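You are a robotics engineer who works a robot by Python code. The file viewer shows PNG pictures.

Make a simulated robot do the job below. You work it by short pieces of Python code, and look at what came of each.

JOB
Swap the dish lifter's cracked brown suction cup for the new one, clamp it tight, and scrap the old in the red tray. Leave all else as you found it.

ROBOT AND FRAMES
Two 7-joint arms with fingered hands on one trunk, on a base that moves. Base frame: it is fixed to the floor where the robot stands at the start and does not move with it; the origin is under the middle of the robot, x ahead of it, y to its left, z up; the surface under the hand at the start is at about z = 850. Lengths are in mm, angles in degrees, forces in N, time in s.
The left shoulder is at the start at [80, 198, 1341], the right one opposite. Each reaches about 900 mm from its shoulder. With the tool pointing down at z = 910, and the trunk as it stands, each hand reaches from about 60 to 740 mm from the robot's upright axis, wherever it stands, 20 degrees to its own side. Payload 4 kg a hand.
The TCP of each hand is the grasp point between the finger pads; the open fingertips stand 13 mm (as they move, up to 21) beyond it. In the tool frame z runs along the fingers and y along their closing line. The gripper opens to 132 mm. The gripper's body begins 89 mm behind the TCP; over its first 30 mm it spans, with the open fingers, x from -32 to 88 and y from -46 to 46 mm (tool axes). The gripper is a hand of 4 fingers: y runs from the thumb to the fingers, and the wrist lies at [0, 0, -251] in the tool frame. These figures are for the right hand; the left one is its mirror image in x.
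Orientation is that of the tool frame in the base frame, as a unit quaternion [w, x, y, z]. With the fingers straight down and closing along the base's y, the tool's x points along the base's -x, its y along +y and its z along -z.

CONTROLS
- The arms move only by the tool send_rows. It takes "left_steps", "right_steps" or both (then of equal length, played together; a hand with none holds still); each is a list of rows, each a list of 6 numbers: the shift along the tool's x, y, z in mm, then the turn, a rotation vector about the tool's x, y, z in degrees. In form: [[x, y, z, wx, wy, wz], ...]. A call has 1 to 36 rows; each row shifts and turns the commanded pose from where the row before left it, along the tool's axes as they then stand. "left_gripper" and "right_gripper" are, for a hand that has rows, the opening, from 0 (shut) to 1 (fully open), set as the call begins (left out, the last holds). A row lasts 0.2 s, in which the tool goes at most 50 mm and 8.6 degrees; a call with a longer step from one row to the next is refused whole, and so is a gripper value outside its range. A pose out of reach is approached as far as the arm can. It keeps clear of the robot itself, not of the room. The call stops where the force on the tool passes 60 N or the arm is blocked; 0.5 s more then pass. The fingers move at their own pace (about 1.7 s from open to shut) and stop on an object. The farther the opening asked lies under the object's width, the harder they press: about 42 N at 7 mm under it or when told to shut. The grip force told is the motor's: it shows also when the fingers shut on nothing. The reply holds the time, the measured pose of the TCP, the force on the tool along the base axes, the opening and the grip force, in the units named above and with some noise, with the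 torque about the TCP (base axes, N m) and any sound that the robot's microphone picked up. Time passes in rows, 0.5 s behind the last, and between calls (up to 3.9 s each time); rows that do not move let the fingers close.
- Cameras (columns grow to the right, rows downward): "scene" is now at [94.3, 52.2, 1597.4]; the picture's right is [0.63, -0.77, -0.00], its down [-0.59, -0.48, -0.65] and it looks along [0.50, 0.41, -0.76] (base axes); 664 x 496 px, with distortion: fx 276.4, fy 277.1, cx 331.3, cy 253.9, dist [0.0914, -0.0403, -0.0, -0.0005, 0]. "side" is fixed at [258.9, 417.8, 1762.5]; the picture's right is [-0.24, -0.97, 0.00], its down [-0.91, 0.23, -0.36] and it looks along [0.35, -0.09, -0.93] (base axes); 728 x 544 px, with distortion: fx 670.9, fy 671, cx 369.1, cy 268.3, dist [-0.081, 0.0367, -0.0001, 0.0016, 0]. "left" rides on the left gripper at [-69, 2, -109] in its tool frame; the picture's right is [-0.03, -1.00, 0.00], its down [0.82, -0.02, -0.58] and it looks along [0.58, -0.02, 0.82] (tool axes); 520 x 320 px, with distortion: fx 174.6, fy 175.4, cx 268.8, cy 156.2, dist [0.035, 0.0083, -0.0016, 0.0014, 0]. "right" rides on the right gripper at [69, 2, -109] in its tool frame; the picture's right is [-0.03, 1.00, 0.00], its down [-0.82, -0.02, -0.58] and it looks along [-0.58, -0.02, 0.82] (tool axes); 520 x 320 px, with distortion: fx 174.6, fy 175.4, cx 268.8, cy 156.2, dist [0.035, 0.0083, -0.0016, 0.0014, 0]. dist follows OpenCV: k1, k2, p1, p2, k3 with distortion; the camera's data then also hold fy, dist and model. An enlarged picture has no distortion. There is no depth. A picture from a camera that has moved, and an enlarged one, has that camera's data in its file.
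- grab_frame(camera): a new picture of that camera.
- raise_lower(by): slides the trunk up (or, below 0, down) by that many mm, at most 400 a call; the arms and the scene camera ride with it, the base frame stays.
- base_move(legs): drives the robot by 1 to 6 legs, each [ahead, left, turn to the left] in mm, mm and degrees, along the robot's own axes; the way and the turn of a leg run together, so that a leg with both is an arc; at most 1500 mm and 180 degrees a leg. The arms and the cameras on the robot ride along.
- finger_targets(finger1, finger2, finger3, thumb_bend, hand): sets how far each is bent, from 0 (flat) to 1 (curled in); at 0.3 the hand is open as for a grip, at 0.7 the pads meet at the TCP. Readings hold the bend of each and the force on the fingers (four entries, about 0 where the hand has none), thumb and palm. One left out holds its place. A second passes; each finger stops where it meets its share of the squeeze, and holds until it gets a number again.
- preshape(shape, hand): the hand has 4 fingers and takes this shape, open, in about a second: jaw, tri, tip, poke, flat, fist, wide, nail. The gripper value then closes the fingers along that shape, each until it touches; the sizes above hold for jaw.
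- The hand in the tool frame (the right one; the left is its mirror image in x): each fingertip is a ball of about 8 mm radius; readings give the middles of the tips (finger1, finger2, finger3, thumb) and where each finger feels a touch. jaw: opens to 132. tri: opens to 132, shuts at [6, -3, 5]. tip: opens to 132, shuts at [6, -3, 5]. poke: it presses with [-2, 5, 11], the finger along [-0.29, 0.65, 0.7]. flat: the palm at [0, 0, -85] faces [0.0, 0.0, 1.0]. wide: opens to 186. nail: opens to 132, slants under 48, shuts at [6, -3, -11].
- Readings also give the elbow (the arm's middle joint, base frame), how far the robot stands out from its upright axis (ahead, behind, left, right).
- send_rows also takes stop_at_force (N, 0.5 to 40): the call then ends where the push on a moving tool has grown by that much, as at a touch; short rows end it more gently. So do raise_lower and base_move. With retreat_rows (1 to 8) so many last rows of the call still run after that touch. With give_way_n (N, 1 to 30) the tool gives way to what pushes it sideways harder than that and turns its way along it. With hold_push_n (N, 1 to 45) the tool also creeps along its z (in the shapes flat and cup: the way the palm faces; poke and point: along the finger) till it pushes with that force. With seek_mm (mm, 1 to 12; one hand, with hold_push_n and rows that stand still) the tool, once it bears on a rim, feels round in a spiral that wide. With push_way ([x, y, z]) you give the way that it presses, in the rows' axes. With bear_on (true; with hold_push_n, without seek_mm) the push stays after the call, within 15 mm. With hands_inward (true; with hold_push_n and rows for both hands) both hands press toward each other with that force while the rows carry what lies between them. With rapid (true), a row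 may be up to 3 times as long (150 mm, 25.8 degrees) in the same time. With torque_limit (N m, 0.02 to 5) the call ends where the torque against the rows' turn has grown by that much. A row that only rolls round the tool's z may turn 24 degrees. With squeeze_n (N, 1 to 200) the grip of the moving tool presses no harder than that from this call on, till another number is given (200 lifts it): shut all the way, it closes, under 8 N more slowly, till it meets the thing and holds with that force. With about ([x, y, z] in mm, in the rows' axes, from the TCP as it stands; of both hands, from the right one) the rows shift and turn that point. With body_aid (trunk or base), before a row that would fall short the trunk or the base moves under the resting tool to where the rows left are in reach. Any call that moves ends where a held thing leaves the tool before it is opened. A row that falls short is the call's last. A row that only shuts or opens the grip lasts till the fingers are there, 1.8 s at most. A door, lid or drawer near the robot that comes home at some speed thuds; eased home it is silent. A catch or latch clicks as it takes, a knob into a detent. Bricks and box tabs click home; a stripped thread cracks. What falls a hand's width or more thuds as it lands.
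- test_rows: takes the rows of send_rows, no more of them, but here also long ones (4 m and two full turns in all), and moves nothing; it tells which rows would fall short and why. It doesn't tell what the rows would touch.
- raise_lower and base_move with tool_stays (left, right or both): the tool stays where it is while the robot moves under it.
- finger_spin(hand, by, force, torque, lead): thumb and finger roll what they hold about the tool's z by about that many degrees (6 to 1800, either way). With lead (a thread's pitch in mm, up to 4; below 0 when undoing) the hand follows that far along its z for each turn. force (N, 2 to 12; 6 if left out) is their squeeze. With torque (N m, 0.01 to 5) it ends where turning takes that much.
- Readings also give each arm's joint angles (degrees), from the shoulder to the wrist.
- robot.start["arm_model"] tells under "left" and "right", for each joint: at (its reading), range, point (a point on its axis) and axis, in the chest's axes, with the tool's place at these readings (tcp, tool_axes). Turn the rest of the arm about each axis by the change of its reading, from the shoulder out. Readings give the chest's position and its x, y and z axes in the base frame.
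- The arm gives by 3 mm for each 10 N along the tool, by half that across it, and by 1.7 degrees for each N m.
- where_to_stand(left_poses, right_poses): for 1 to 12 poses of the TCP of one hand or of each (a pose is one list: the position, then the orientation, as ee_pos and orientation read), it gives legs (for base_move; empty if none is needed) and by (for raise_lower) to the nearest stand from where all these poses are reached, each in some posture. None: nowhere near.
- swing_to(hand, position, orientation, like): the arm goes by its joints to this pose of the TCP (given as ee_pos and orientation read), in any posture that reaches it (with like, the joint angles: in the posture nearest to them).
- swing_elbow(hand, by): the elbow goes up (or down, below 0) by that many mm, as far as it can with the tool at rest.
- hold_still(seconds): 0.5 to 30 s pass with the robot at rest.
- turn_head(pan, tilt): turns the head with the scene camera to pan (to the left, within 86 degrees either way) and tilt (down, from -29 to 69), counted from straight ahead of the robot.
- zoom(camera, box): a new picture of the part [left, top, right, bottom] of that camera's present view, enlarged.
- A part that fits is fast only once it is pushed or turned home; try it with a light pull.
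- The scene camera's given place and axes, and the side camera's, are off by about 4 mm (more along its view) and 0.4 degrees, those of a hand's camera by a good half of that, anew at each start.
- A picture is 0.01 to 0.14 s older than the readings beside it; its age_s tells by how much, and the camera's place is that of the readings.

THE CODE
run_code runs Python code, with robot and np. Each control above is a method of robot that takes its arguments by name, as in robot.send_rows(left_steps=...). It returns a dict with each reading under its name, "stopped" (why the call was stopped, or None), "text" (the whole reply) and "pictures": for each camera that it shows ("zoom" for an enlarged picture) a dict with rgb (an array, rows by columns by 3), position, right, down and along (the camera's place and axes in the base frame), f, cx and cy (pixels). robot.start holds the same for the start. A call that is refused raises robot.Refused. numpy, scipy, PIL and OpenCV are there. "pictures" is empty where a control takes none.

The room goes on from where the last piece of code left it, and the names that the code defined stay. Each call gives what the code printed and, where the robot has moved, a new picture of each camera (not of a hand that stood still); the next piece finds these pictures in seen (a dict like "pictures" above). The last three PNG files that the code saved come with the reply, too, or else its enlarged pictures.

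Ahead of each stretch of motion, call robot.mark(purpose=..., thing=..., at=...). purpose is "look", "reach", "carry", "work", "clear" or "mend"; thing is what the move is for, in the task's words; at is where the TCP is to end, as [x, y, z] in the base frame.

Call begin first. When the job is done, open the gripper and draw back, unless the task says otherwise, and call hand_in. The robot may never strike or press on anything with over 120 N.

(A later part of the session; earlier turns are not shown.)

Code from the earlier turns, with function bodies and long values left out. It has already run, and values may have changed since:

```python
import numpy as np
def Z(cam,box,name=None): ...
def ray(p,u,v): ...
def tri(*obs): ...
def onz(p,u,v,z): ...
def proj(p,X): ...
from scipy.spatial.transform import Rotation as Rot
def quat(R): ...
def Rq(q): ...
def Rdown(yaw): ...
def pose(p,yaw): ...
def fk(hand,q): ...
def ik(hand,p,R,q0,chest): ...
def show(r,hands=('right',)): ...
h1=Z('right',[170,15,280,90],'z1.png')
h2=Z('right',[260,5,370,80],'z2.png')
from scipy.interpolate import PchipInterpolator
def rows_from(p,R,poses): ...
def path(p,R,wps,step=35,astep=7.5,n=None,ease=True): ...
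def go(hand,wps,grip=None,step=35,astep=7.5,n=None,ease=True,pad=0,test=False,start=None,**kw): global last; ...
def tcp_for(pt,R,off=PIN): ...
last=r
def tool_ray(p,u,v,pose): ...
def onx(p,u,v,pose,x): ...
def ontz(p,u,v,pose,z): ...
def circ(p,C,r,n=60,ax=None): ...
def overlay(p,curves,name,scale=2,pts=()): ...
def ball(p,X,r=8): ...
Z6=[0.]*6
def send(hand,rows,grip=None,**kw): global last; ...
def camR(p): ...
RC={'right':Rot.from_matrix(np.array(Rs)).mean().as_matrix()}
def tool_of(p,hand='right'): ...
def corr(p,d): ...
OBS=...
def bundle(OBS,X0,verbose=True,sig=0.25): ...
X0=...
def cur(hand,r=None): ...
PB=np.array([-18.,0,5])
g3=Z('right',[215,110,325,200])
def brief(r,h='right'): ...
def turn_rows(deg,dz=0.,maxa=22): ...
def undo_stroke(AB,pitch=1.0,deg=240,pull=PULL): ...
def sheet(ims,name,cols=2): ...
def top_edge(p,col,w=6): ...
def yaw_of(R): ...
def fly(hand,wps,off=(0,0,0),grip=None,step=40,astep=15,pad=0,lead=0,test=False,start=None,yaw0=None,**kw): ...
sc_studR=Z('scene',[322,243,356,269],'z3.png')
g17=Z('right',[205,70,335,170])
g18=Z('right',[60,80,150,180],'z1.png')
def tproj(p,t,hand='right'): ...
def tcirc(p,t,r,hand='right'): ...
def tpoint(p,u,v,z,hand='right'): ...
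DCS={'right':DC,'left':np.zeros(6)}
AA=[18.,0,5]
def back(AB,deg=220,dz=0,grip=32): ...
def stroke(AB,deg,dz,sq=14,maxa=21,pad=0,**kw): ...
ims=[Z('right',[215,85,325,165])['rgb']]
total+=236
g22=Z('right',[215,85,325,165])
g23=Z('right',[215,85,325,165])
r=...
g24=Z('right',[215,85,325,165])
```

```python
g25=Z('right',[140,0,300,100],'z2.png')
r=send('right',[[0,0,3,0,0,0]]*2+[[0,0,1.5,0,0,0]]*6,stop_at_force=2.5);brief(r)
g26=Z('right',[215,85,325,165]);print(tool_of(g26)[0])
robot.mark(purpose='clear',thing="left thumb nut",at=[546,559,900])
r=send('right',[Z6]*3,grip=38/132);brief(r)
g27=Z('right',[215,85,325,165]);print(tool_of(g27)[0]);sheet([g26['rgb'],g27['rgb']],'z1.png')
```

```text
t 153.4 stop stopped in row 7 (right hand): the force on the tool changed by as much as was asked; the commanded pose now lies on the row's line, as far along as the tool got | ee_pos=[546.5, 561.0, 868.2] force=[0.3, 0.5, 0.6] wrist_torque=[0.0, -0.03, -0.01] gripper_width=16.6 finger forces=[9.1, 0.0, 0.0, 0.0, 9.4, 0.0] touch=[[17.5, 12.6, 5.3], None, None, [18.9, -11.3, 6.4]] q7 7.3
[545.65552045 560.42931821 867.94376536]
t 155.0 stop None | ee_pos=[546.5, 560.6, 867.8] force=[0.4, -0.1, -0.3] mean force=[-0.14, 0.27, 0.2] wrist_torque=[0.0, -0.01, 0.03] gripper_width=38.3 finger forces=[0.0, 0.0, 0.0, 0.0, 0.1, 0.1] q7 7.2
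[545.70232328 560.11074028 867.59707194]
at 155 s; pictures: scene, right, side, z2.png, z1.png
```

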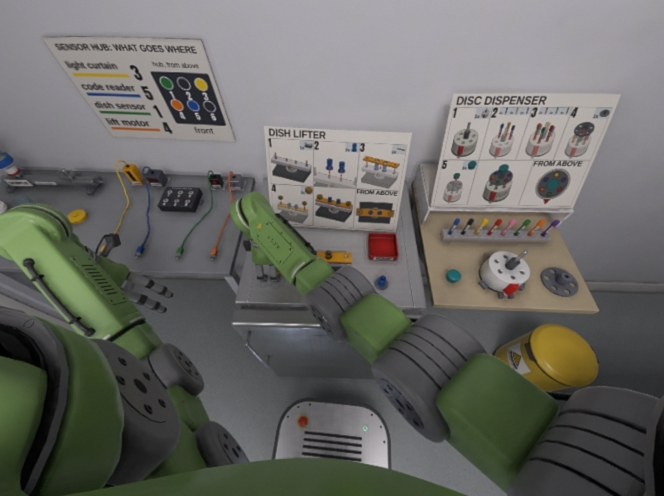

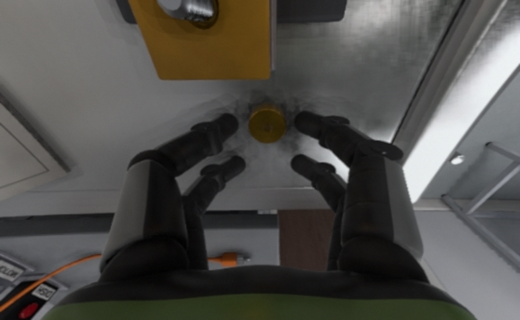

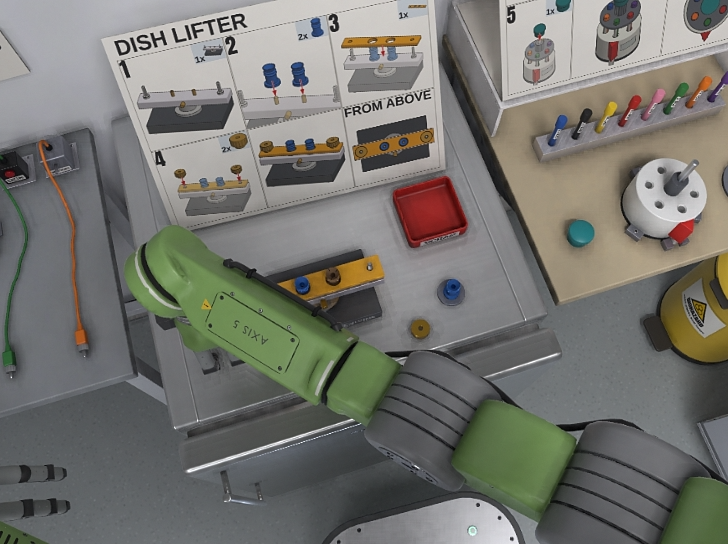

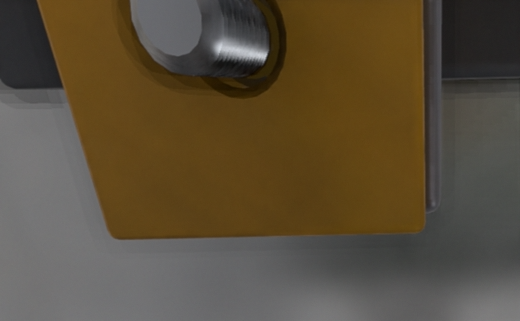

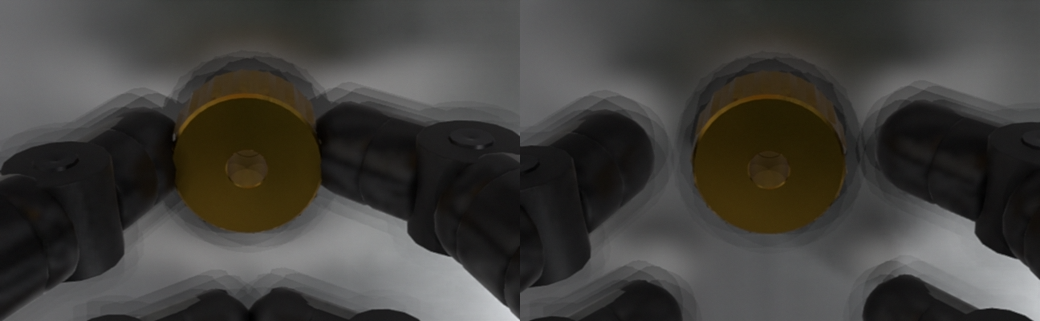

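```python
nutL_tcp=(tool_of(g27)[0]+tool_of(g26)[0])/2
OBS2=OBS+[('barNL',h2,444.5,70.5),('barNL',g25,425,233),('barFL',h2,419.5,235),('barFL',g25,112,239),('barNL',g17,272,24),('barFL',g17,331,130),
 ('barNR',h1,52.5,108.5),('barFR',h1,100.5,257.5),('barNR',g3,320,104),('barFR',g3,186,106),('nutL',g17,253,138),('nutR',g3,253.5,205.5),('new',g18,204.5,264)]
X0.update(barNL=np.array([547,499,923.]),barFL=np.array([578,501,923.]),barNR=np.array([558,325,923.]),barFR=np.array([589,327,923.]))
d2,X2=bundle(OBS2,X0,sig=0.6)
overlay(g3,[],'z1.png');overlay(sc_studR,[],'z2.png',scale=1)
```

```text
d [ 0.61 -0.71 -0.5  -0.01 -0.04  0.07] [0.38 0.92 1.24 0.12 0.13 0.11] rms 0.39
barFL [578.7 502.6 922.4] [0.6 0.4 2. ]
barFR [589.  328.2 923.7] [0.4 0.5 1.8]
barNL [547.  500.9 920.8] [0.4 0.4 2.2]
barNR [557.9 326.2 923.8] [0.4 0.5 1.8]
blue [566.2 434.4 942.8] [0.4 0.7 1.8]
brown [568.7 393.4 942.2] [0.4 0.6 1.8]
new [534.2 230.2 881.7] [0.4 0.8 1.6]
nutL [563.5 485.6 941.6] [0.4 0.5 1.7]
nutR [572.  342.5 941.9] [0.3 0.4 1.7]
at 155 s; pictures: z1.png, z2.png
```

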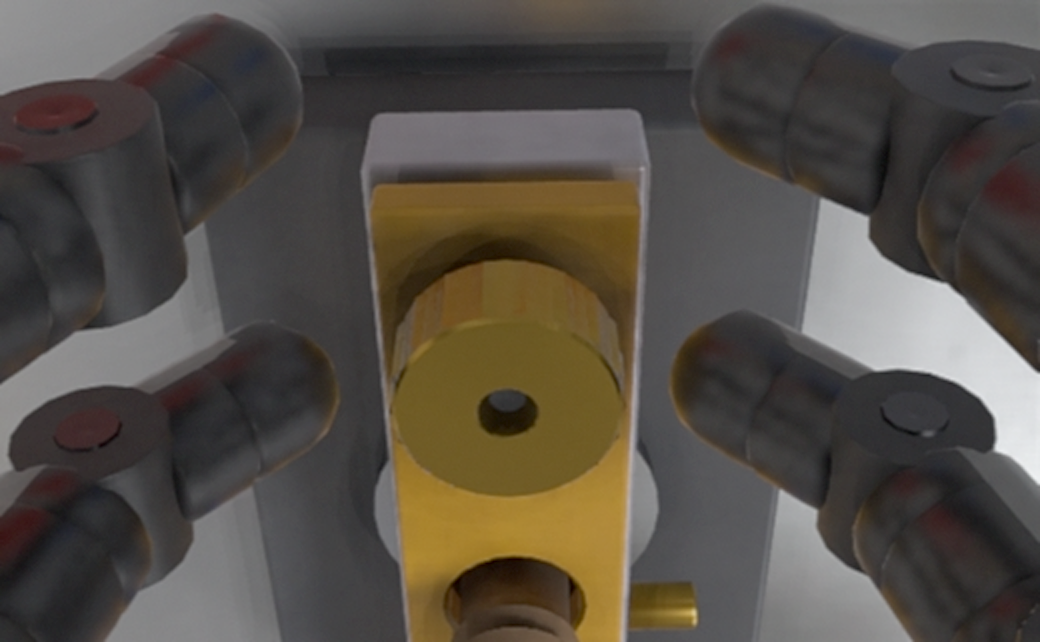

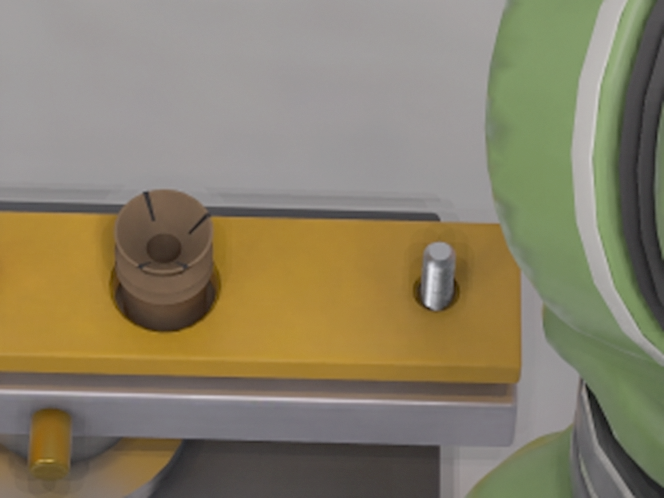

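```python
pl=robot.grab_frame(camera='left')['pictures']['left']
RC['left']=Rot.from_matrix(np.array([Rq(robot.start['left_orientation']).T@camR(robot.start['pictures']['left']),Rq(last['left_orientation']).T@camR(pl)])).mean().as_matrix()
print(RC['left'].round(4)); print(cur('left'),last['left_ee_pos'])
def fly_rows(hand,wps,off=(0,0,0),N=None,step=40,astep=8,start=None,yaw0=None):
    off=np.array(off,float)
    p,R=start if start is not None else cur(hand)
    y0=yaw_of(R)
    if yaw0 is not None: y0+=360*round((yaw0-y0)/360)
    tilt=Rot.from_matrix(R@Rdown(y0).T).as_rotvec()
    K=np.array([np.r_[p+R@off,y0]]+[np.r_[w[0],w[1]] for w in wps],float)
    s=np.r_[0,np.cumsum([max(np.linalg.norm(d[:3])/step,abs(d[3])/astep,1e-3) for d in np.diff(K,axis=0)])]
    f=PchipInterpolator(s,K);N=N or max(1,int(np.ceil(s[-1]+1.2)))
    while True:
        w=np.ones(N)
        if N>=4: w[0]=w[-1]=0.45;w[1]=w[-2]=0.85
        t=np.clip(np.cumsum(w)/w.sum()*s[-1],0,s[-1]);poses=[]
        for x in t:
            k=f(x);Rk=Rot.from_rotvec(tilt*(1-x/s[-1])).as_matrix()@Rdown(k[3]);poses.append((k[:3]-Rk@off,Rk))
        rows=rows_from(p,R,poses);A=np.array(rows)
        if np.linalg.norm(A[:,:3],axis=1).max()<49.5 and np.linalg.norm(A[:,3:],axis=1).max()<8.55: return rows
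        N+=1
barC=(X2['nutR']+X2['nutL'])/2;barC[2]=920.8;print(barC)
dv=X2['nutL']-X2['nutR'];BY=float(np.degrees(np.arctan2(-dv[0],dv[1])));print(BY)
dv=(X2['barNL']+X2['barFL']-X2['barNR']-X2['barFR']);print(np.degrees(np.arctan2(-dv[0],dv[1])))
BY=3.45
rR=fly_rows('right',[([545,560,940],93.65),([548,505,985],93.65),([555,330,990],93.65),([555,232,985],93.5)])
rL=fly_rows('left',[([450,690,1000],-30),([545,490,995],-75),([barC[0],barC[1],970],BY-90)])
print(len(rR),len(rL))
d=5;n=max(len(rR),len(rL)+d)
rL=[Z6]*d+rL;rL+= [Z6]*(n+1-len(rL));rR+=[Z6]*(n+1-len(rR))
print(robot.test_rows(left_steps=rL,right_steps=rR)['text'])
def trace(hand,rows):
    p,R=cur(hand);out=[]
    for r_ in rows:
        p=p+R@np.array(r_[:3]);R=R@Rot.from_rotvec(np.radians(r_[3:])).as_matrix();out.append(p)
    return np.array(out)
print(np.c_[trace('left',rL),trace('right',rR)].round())
```

```text
[[-2.430e-02  8.151e-01  5.788e-01]
 [-9.997e-01 -2.030e-02 -1.330e-02]
 [ 9.000e-04 -5.790e-01  8.153e-01]]
(array([373.92575506, 827.18423179, 987.66007874]), array([[-9.99984252e-01, -5.55580689e-03, -7.93056588e-04],
       [-5.55410389e-03,  9.99982300e-01, -2.13367380e-03],
       [ 8.04896830e-04, -2.12923548e-03, -9.99997409e-01]])) [372.6, 826.7, 987.4]
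[567.75377783 414.05341805 920.8       ]
3.423989373215133
3.4819328368914935
12 14
every row is in reach
left fingertips at the last pose, as now bent (base frame): [[641.0, 399.0, 964.0], [639.0, 435.0, 964.0], [491.0, 426.0, 964.0], [493.0, 390.0, 964.0]]
right fingertips at the last pose, as now bent (base frame): [[529.0, 212.0, 981.0], [527.0, 248.0, 981.0], [579.0, 252.0, 981.0], [584.0, 216.0, 981.0]]
[[ 374.  827.  988.  545.  560.  888.]
 [ 374.  827.  988.  545.  560.  922.]
 [ 374.  827.  988.  545.  554.  955.]
 [ 374.  827.  988.  547.  518.  982.]
 [ 374.  827.  988.  549.  482.  986.]
 [ 382.  813.  990.  551.  444.  988.]
 [ 398.  786.  993.  553.  403.  989.]
 [ 416.  753.  997.  555.  362.  990.]
 [ 434.  721.  999.  555.  322.  990.]
 [ 451.  689. 1000.  555.  283.  989.]
 [ 468.  656. 1000.  555.  250.  986.]
 [ 485.  624.  999.  555.  232.  985.]
 [ 501.  591.  999.  555.  232.  985.]
 [ 517.  558.  998.  555.  232.  985.]
 [ 531.  525.  997.  555.  232.  985.]
 [ 544.  492.  995.  555.  232.  985.]
 [ 556.  458.  988.  555.  232.  985.]
 [ 564.  429.  976.  555.  232.  985.]
 [ 568.  414.  970.  555.  232.  985.]
 [ 568.  414.  970.  555.  232.  985.]]
at 155 s; pictures: scene, side
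```

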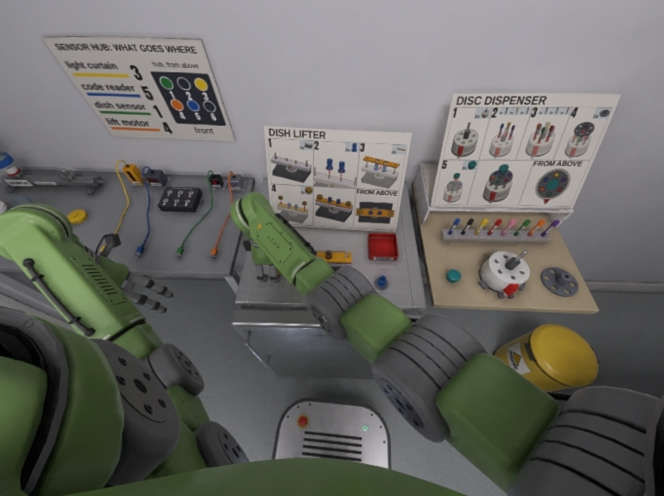

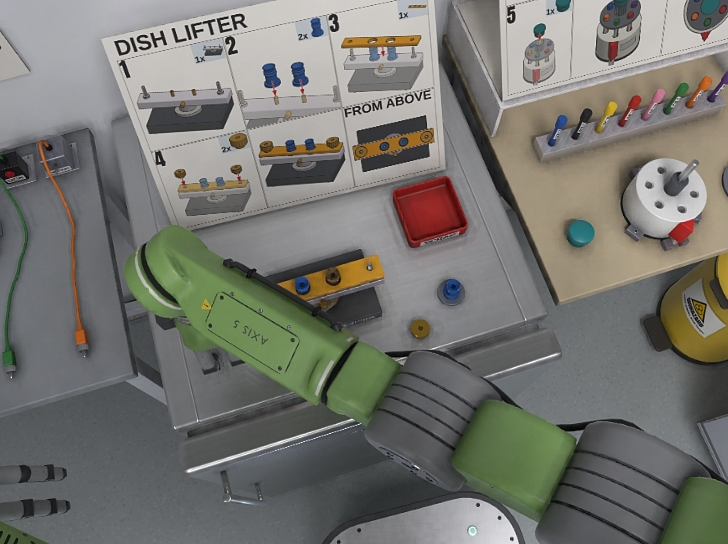

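```python
robot.mark(purpose='reach',thing="dish lifter's clamp bar",at=[barC[0],barC[1],926])
last=r=robot.send_rows(left_steps=rL,right_steps=rR,left_gripper=50/132);brief(r,'left');brief(r)
print(r['left_fingertips'],r['left_joint angles'],r['right_joint angles'])
l1=Z('left',[200,60,340,160],'z1.png');l2=Z('left',[200,125,340,225],'z2.png');print(tool_of(l1,'left'))
g28=Z('right',[205,70,335,190],'z3.png')
```

```text
t 160.0 stop None | ee_pos=[565.7, 413.0, 969.2] force=[0.2, -0.8, 0.3] wrist_torque=[0.01, 0.02, -0.01] gripper_width=49.4 finger forces=[0.0, 0.0, 0.0, 0.1, 0.1, 0.0] q7 134.2
t 160.0 stop None | ee_pos=[556.0, 231.9, 983.7] force=[-0.3, 0.0, -0.8] wrist_torque=[0.02, 0.0, 0.0] gripper_width=38.4 finger forces=[0.0, 0.1, 0.0, 0.0, 0.0, 0.0] q7 -63.7
[[-17.8, 33.0, 5.6], [17.6, 32.8, 5.5], [18.0, -33.1, 6.6], [-17.8, -33.5, 5.3]] [-15.8, -0.1, 59.2, 56.0, 115.1, 153.3, 134.2] [-11.9, -4.6, 63.7, 58.6, 107.6, 161.9, -63.7]
(array([564.83814303, 413.62591677, 969.81470648]), array([[-6.19281513e-02,  9.98080608e-01,  6.74007825e-05],
       [ 9.98079221e-01,  6.19279524e-02,  1.67253604e-03],
       [ 1.66515179e-03,  1.70848385e-04, -9.99998599e-01]]))
at 160 s; pictures: scene, right, left, side, z1.png, z2.png, z3.png
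```

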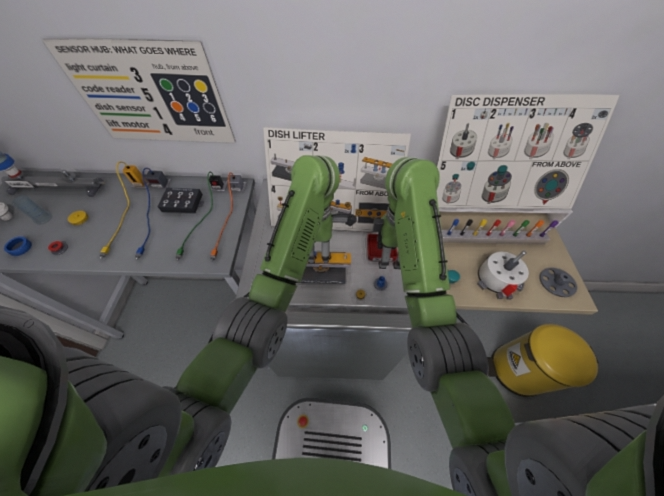

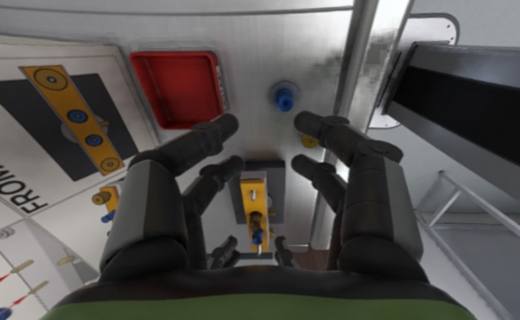

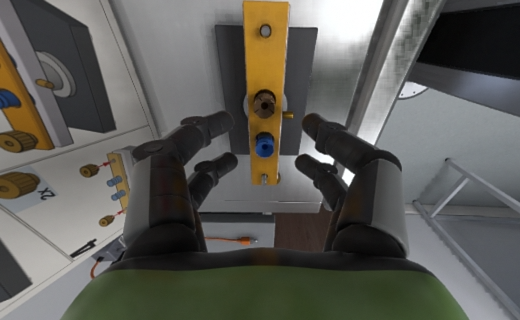

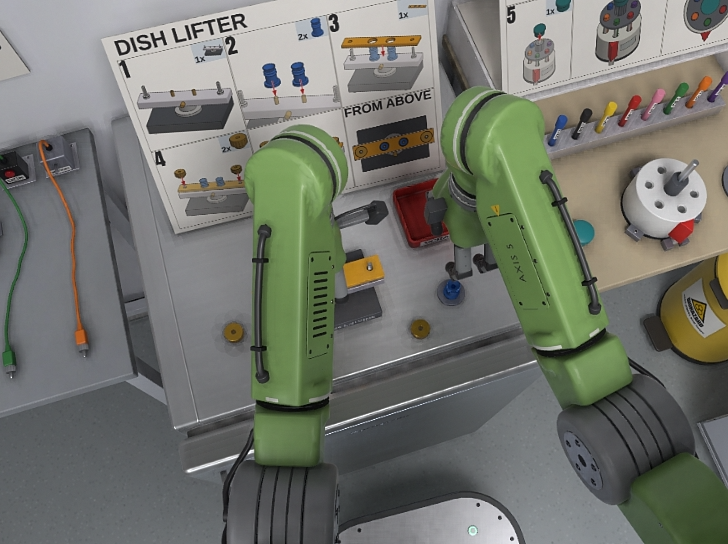

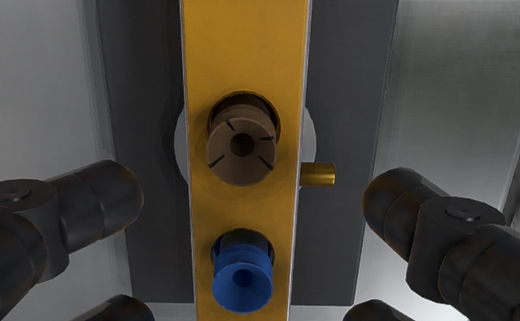

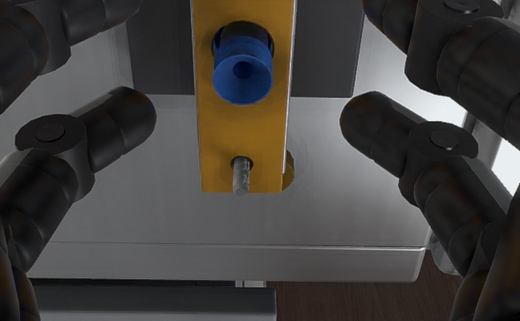

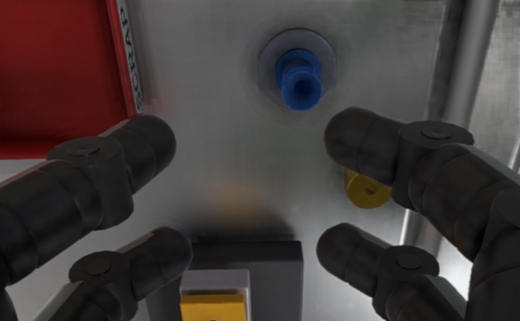

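```python
l3=Z('left',[215,0,315,65],'z3.png')
overlay(l1,[circ(l1,X2['brown'],9),circ(l1,X2['blue'],9)]+[ball(l1,tool_of(l1,'left')[0]+tool_of(l1,'left')[1]@np.array(t)) for t in last['left_fingertips']],'z1.png')
cs=[X2[k]*[1,1,0]+[0,0,923.3] for k in ('barNL','barFL','barFR','barNR','barNL')]
overlay(l2,[[proj(l2,c) for c in cs]]+[ball(l2,tool_of(l2,'left')[0]+tool_of(l2,'left')[1]@np.array(t)) for t in last['left_fingertips']],'z2.png')
overlay(l3,[[proj(l3,c) for c in cs],circ(l3,np.r_[X2['nutR'][:2],936.5],2.2)],'z3.png')
```

```text
at 160 s; pictures: z1.png, z2.png, z3.png
```

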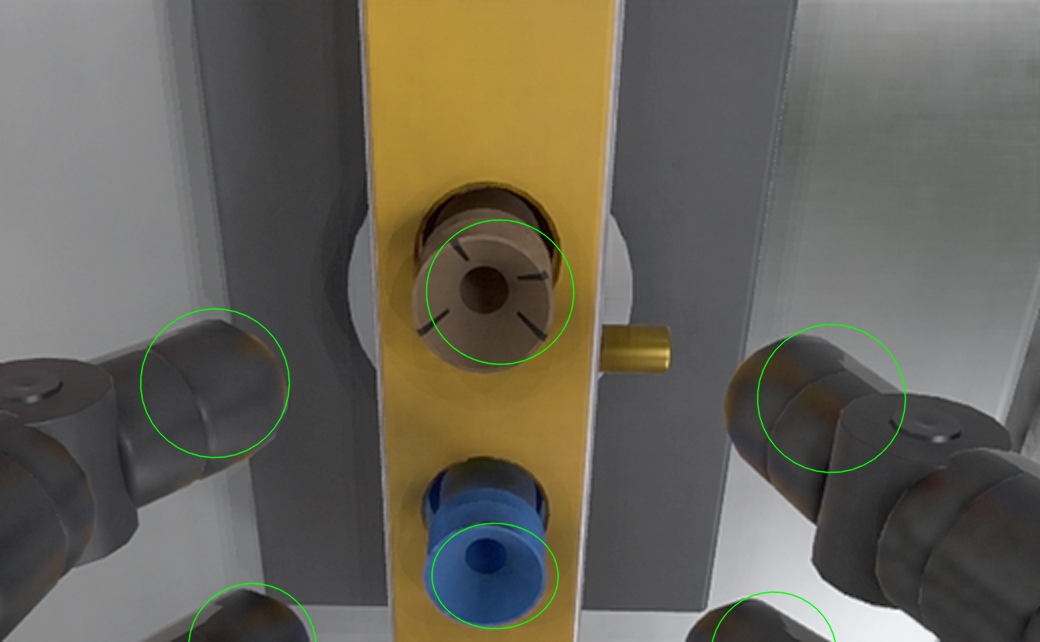

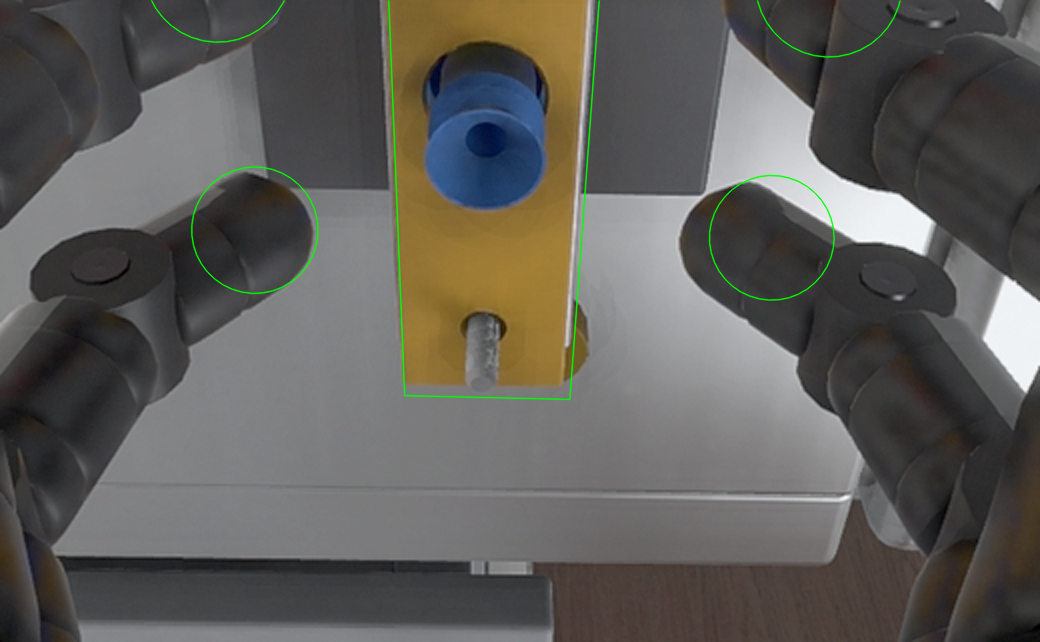

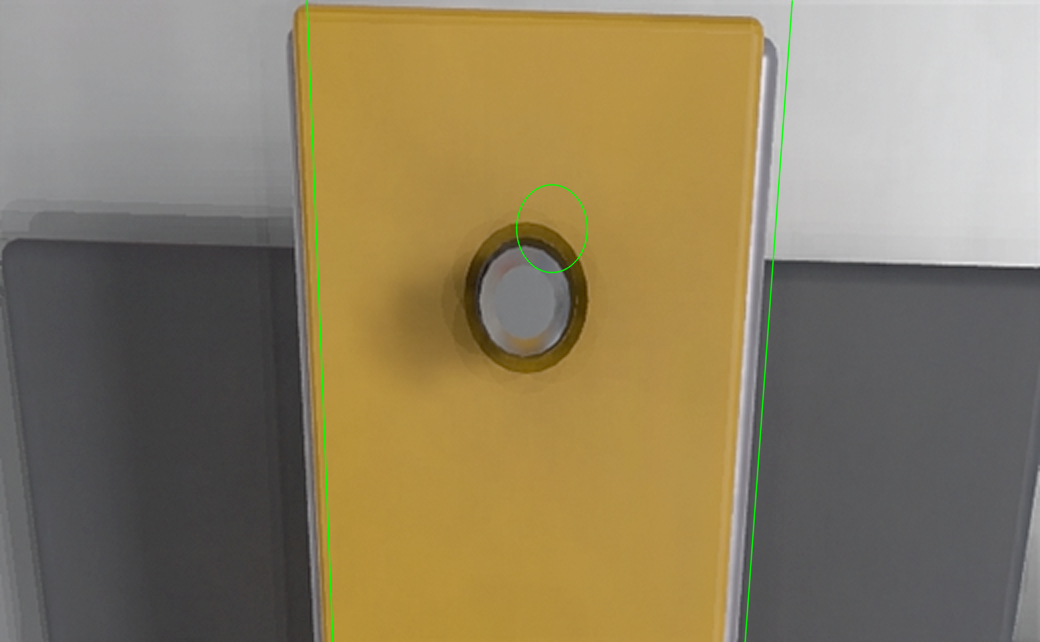

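```python
pL,RL=tool_of(l1,'left');pL=(pL+np.array(last['left_ee_pos']))/2
RLd=Rdown(BY-90)
tg=np.array([barC[0],barC[1],925.8])
rows=fly_rows('left',[(tg+[0,0,22],BY-90),(tg,BY-90)],step=11,start=(pL,RL))+[Z6]
r=send('left',rows,grip=43/132);brief(r,'left')
l4=Z('left',[200,85,340,190],'z1.png');print(tool_of(l4,'left')[0])
g29=Z('right',[215,195,305,268],'z2.png')
s4=Z('scene',[300,235,356,277],'z3.png')
```

```text
t 161.6 stop None | ee_pos=[567.1, 413.0, 924.4] force=[-0.5, 0.2, -0.2] wrist_torque=[-0.01, 0.01, 0.02] gripper_width=43.2 finger forces=[0.1, 0.1, 0.0, 0.0, 0.1, 0.0] q7 141.5
[568.54064315 414.38053684 925.26482852]
at 162 s; pictures: scene, left, side, z1.png, z2.png, z3.png
```

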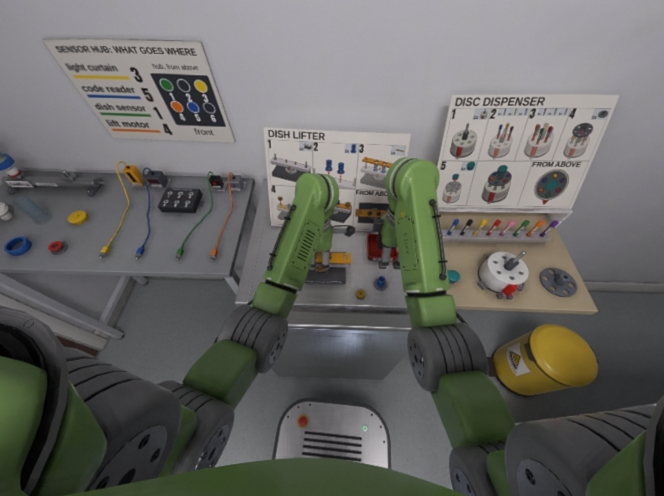

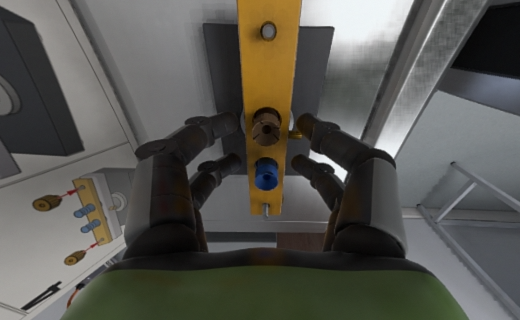

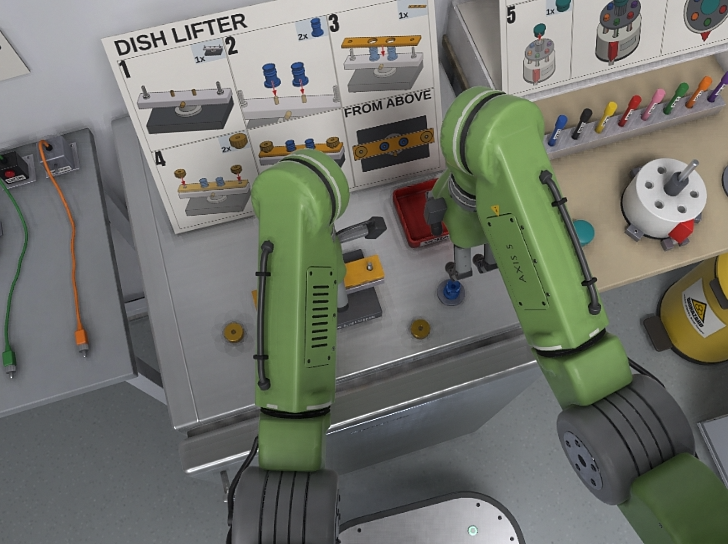

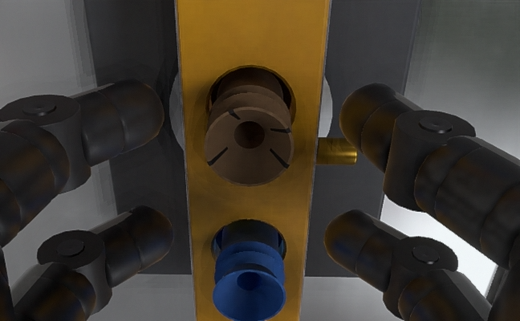

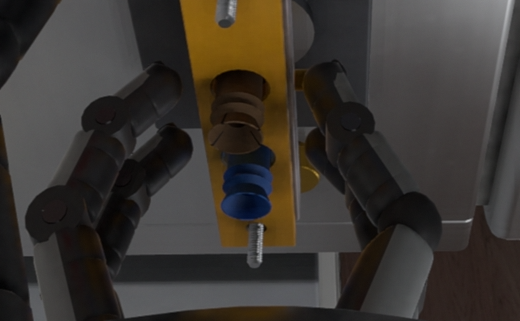

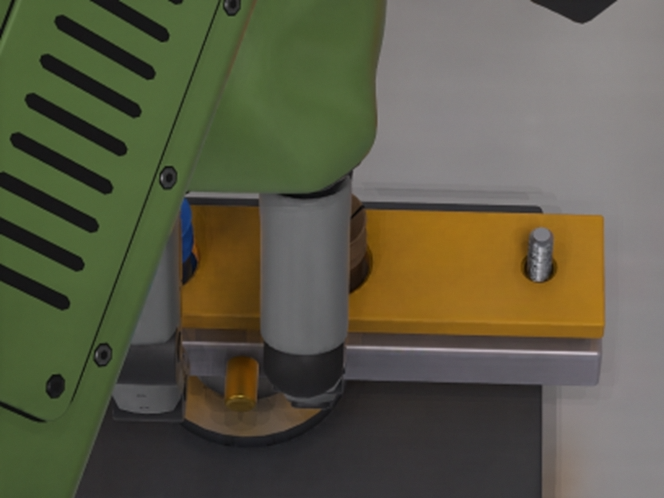

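```python
r=send('left',[Z6]*4,grip=15/132,squeeze_n=24);brief(r,'left');print(r['left_fingertips'])
l5=Z('left',[200,85,340,190],'z1.png');print(tool_of(l5,'left'))
l5a=Z('left',[225,0,315,62],'z3.png')
g30=Z('right',[215,170,305,250],'z2.png')
```

```text
t 163.2 stop None | ee_pos=[567.1, 412.9, 924.5] force=[-0.2, 0.0, -0.3] mean force=[0.11, 0.13, -0.08] wrist_torque=[0.01, 0.03, -0.04] gripper_width=29.7 finger forces=[20.3, 20.4, 19.2, 0.0, 21.9, 0.0] touch=[[-17.3, 16.2, 3.7], [17.7, 15.2, 4.6], [17.2, -16.4, 3.7], [-18.0, -15.5, 4.3]] q7 141.5
[[-18.5, 20.8, 3.5], [17.9, 20.9, 4.8], [19.2, -21.0, 3.3], [-18.0, -20.0, 3.8]]
(array([568.51491211, 414.31119923, 925.41663333]), array([[-0.06060175,  0.99816046,  0.00176839],
       [ 0.99815694,  0.0605957 ,  0.00329873],
       [ 0.00318551,  0.00196504, -0.999993  ]]))
at 163 s; pictures: scene, left, side, z1.png, z3.png, z2.png
```

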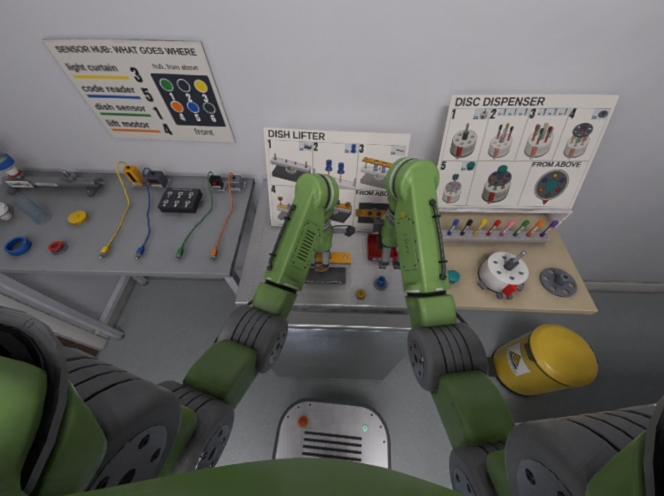

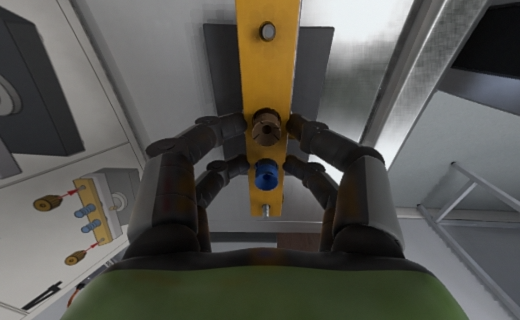

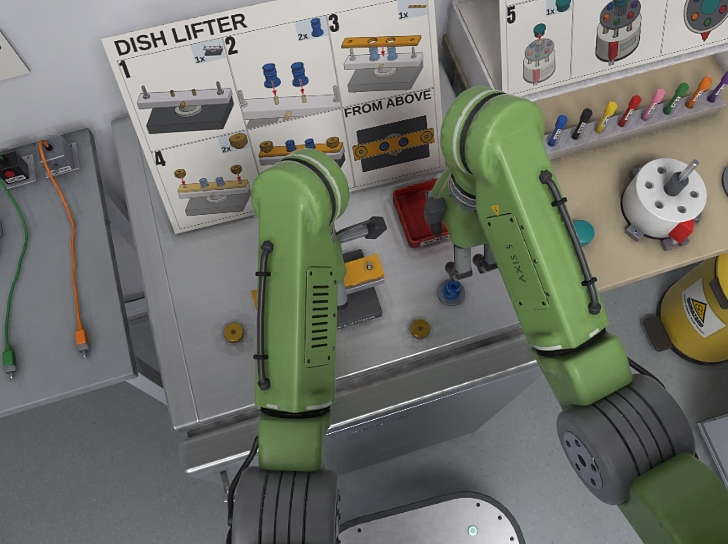

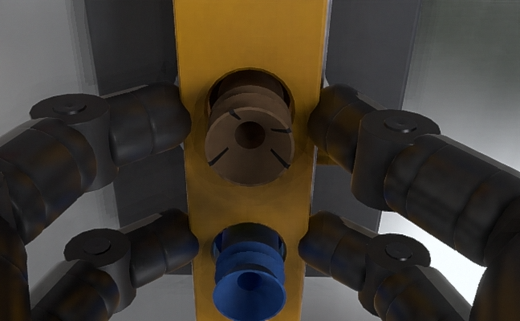

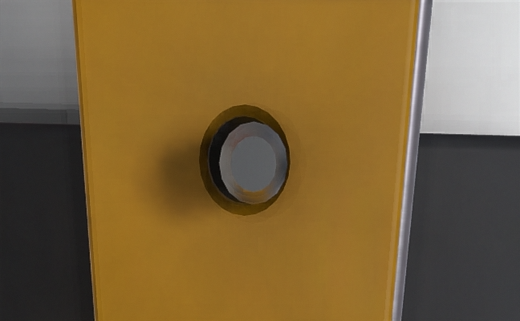

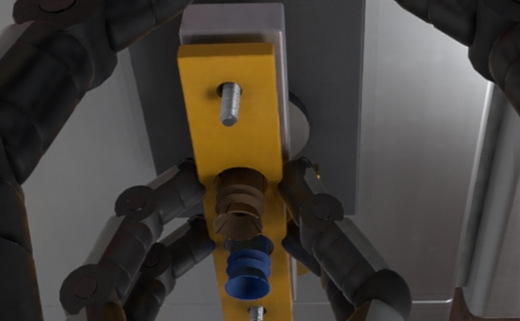

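```python
robot.mark(purpose='carry',thing="dish lifter's clamp bar",at=[560,600,1000])
barpose0=tool_of(l5,'left');barjoint0=last['left_joint angles']
r=send('left',[[0,0,-2,0,0,0]]+[[0,0,-4,0,0,0]]*7,stop_at_force=5);brief(r,'left')
l6=Z('left',[200,85,340,190],'z1.png');print(tool_of(l6,'left'))
l6a=Z('left',[225,0,315,62],'z3.png')
g31=Z('right',[215,170,305,270],'z2.png')
```

```text
t 165.2 stop None | ee_pos=[567.4, 413.9, 956.0] force=[0.4, 0.1, 0.0] wrist_torque=[-0.02, -0.03, 0.01] gripper_width=29.7 finger forces=[20.8, 20.4, 19.4, 0.1, 21.6, 0.0] touch=[[-18.4, 17.6, 3.5], [17.7, 15.3, 3.9], [17.9, -15.5, 3.7], [-18.2, -15.1, 4.2]] q7 136.2
(array([568.55825307, 412.97982314, 954.52549429]), array([[-0.05961482,  0.99821842,  0.00245975],
       [ 0.99821967,  0.05960988,  0.00203565],
       [ 0.00188539,  0.00257673, -0.9999949 ]]))
at 165 s; pictures: scene, left, side, z1.png, z3.png, z2.png
```

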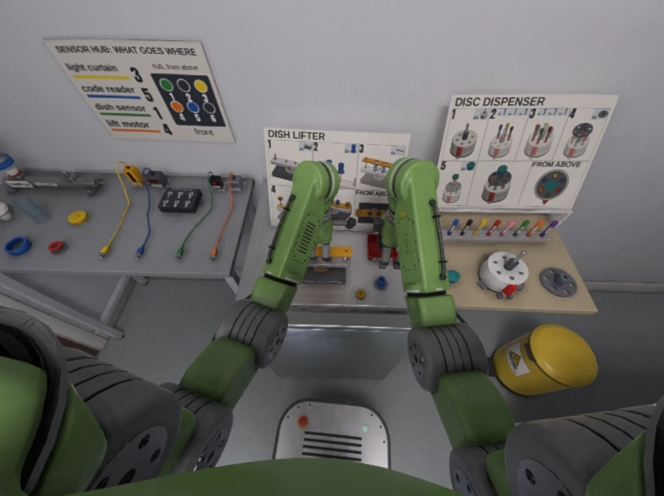

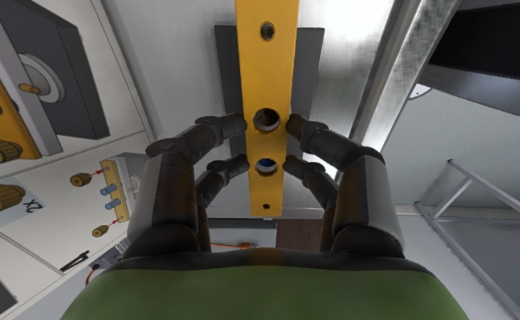

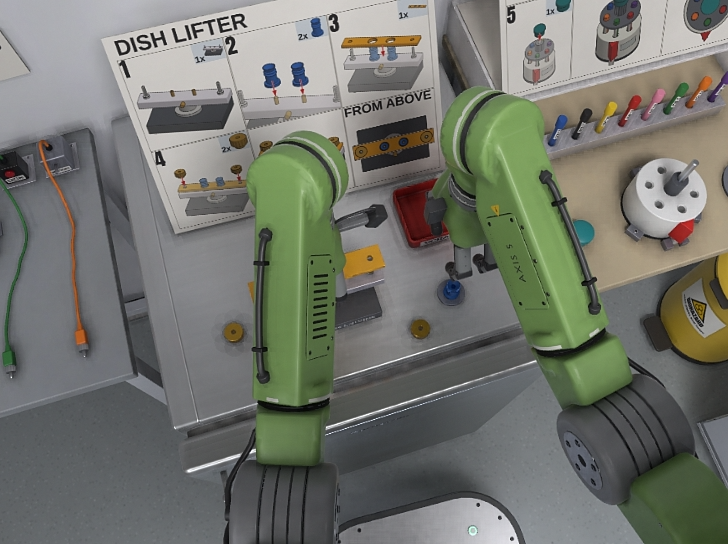

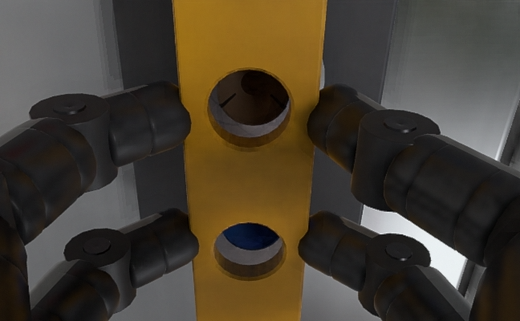

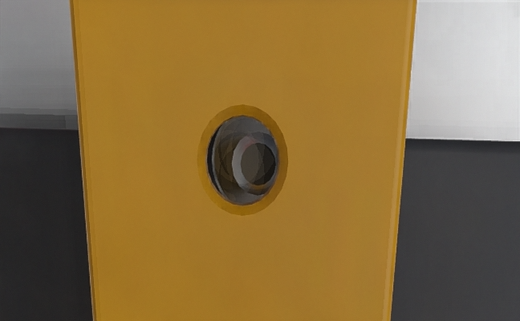

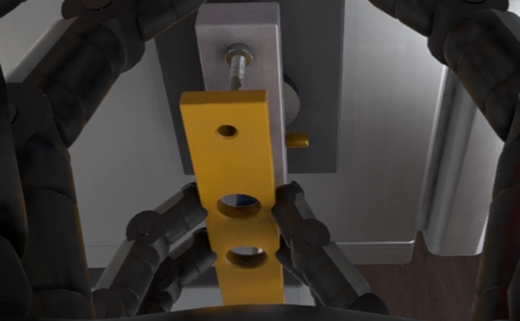

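```python
barpose1=tool_of(l6,'left')
pL=(barpose1[0]+np.array(last['left_ee_pos']))/2;print(pL)
RLb=barpose1[1]
# pure shifts in the tool frame, so that they can be run backward
offs=np.array([[0,0,0],[-0.5,8,12],[-2.4,40,22],[-5,82,26],[-7.6,126,27],[-10,168,27],[-12,200,27],[-13,215,27]],float)
rowsL_out=[list(RLb.T@d)+[0,0,0] for d in np.diff(offs,axis=0)]
brown=X2['brown'].copy()
rR=fly_rows('right',[([564,340,975],93.45),([brown[0],brown[1],956],93.45)],off=PB,step=30)
rR=[Z6]*3+rR+[Z6];rL=rowsL_out+[Z6]*(len(rR)-len(rowsL_out))
print(robot.test_rows(left_steps=rL,right_steps=rR)['text'])
robot.mark(purpose='reach',thing="cracked brown suction cup",at=list(tcp_for([brown[0],brown[1],925],Rdown(93.45),PB)))
last=r=robot.send_rows(left_steps=rL,right_steps=rR,right_gripper=30/132);brief(r,'left');brief(r)
g32=Z('right',[220,110,320,200]);q=corr(g32,d2)
overlay(q,[circ(q,brown,9.2),circ(q,X2['blue'],9.2),circ(q,brown*[1,1,0]+[0,0,918],11.2),circ(q,np.r_[X2['nutR'][:2],936.5],2.2)],'z1.png');print(tool_of(g32)[0])
s5=Z('scene',[286,235,356,287],'z2.png')
```

```text
[567.97912653 413.43991157 955.26274715]
every row is in reach
left fingertips at the last pose, as now bent (base frame): [[578.0, 612.0, 978.0], [575.0, 648.0, 978.0], [534.0, 645.0, 978.0], [537.0, 610.0, 978.0]]
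right fingertips at the last pose, as now bent (base frame): [[543.0, 357.0, 956.0], [541.0, 393.0, 956.0], [595.0, 396.0, 956.0], [598.0, 361.0, 957.0]]
t 168.4 stop None | ee_pos=[556.0, 628.0, 981.9] force=[0.1, 0.1, -0.6] wrist_torque=[0.01, 0.0, 0.0] gripper_width=29.7 finger forces=[20.6, 20.1, 19.3, 0.1, 21.6, 0.0] touch=[[-17.8, 16.7, 3.9], [18.6, 16.1, 4.0], [18.4, -16.3, 4.4], [-17.8, -14.6, 3.8]] q7 105.0
t 168.4 stop None | ee_pos=[568.2, 376.8, 962.2] force=[0.1, 0.4, 0.6] wrist_torque=[0.01, 0.01, 0.04] gripper_width=30.2 finger forces=[0.1, 0.1, 0.0, 0.0, 0.1, 0.0] q7 -39.8
[567.18890437 376.06883469 962.78237245]
at 168 s; pictures: scene, right, left, side, z1.png, z2.png
```

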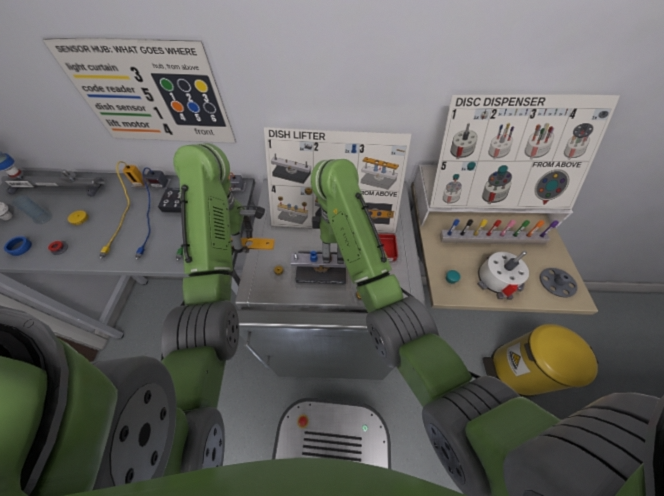

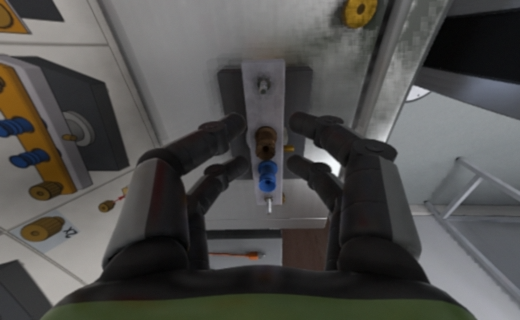

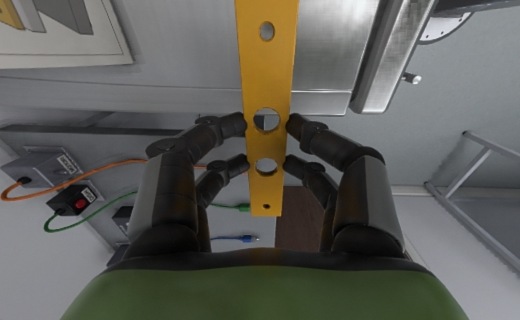

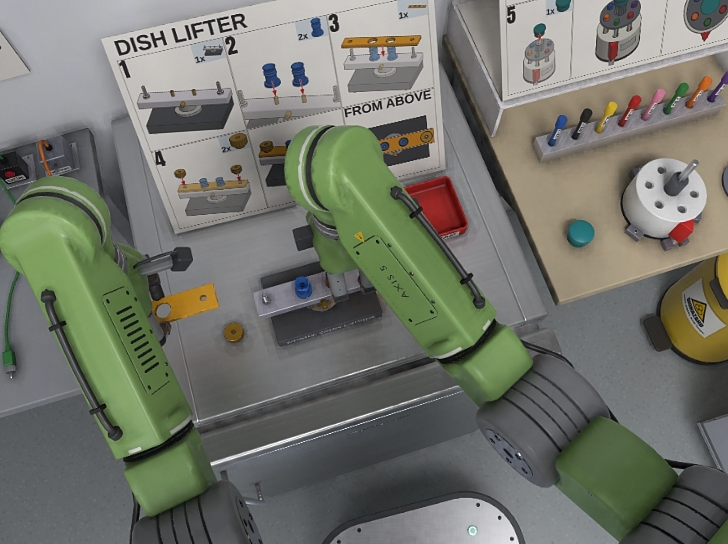

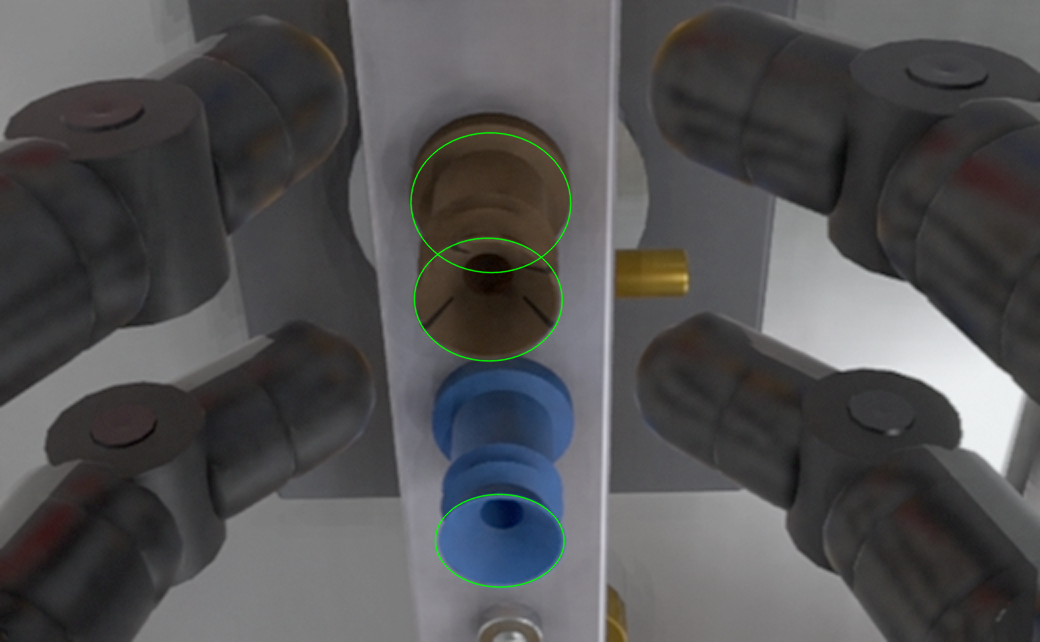

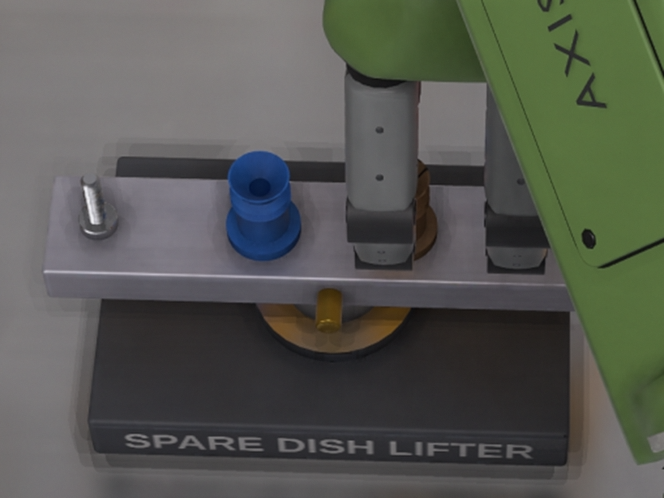

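```python
DCS['right']=d2
P,R=tool_of(g32);S=onz(q,244.5,149.5,942.2);t=R.T@(S-P);print(S,t)
zt=(P[2]+last['right_ee_pos'][2])/2
dz=zt-5-925.5;dx,dy=t[0]+18,t[1];print(dx,dy,dz)
w=np.array([.2,.33,.3,.17]);wl=np.array([.6,.4,0,0])
r=send('right',[[dx*a,dy*a,dz*b,0,0,0] for a,b in zip(wl,w)]+[Z6]);brief(r)
g33=Z('right',[220,120,320,200]);overlay(g33,[tcirc(g33,[-18,0,5-16.7],9.2),tcirc(g33,[-18,0,5+7.5],11.2)],'z1.png');print(tool_of(g33)[0])
```

```text
[568.5 393.2 942.2] [-17.03054542  -2.32363508  20.57646944]
0.9694545757257274 -2.3236350790465456 31.991186226077957
t 169.5 stop None | ee_pos=[572.4, 375.2, 929.3] force=[-0.4, -0.1, -0.4] wrist_torque=[-0.01, 0.02, -0.02] gripper_width=30.2 finger forces=[0.0, 0.1, 0.0, 0.1, 0.0, 0.0] q7 -34.6
[571.52134147 376.45472139 929.91159186]
at 170 s; pictures: scene, right, side, z1.png
```

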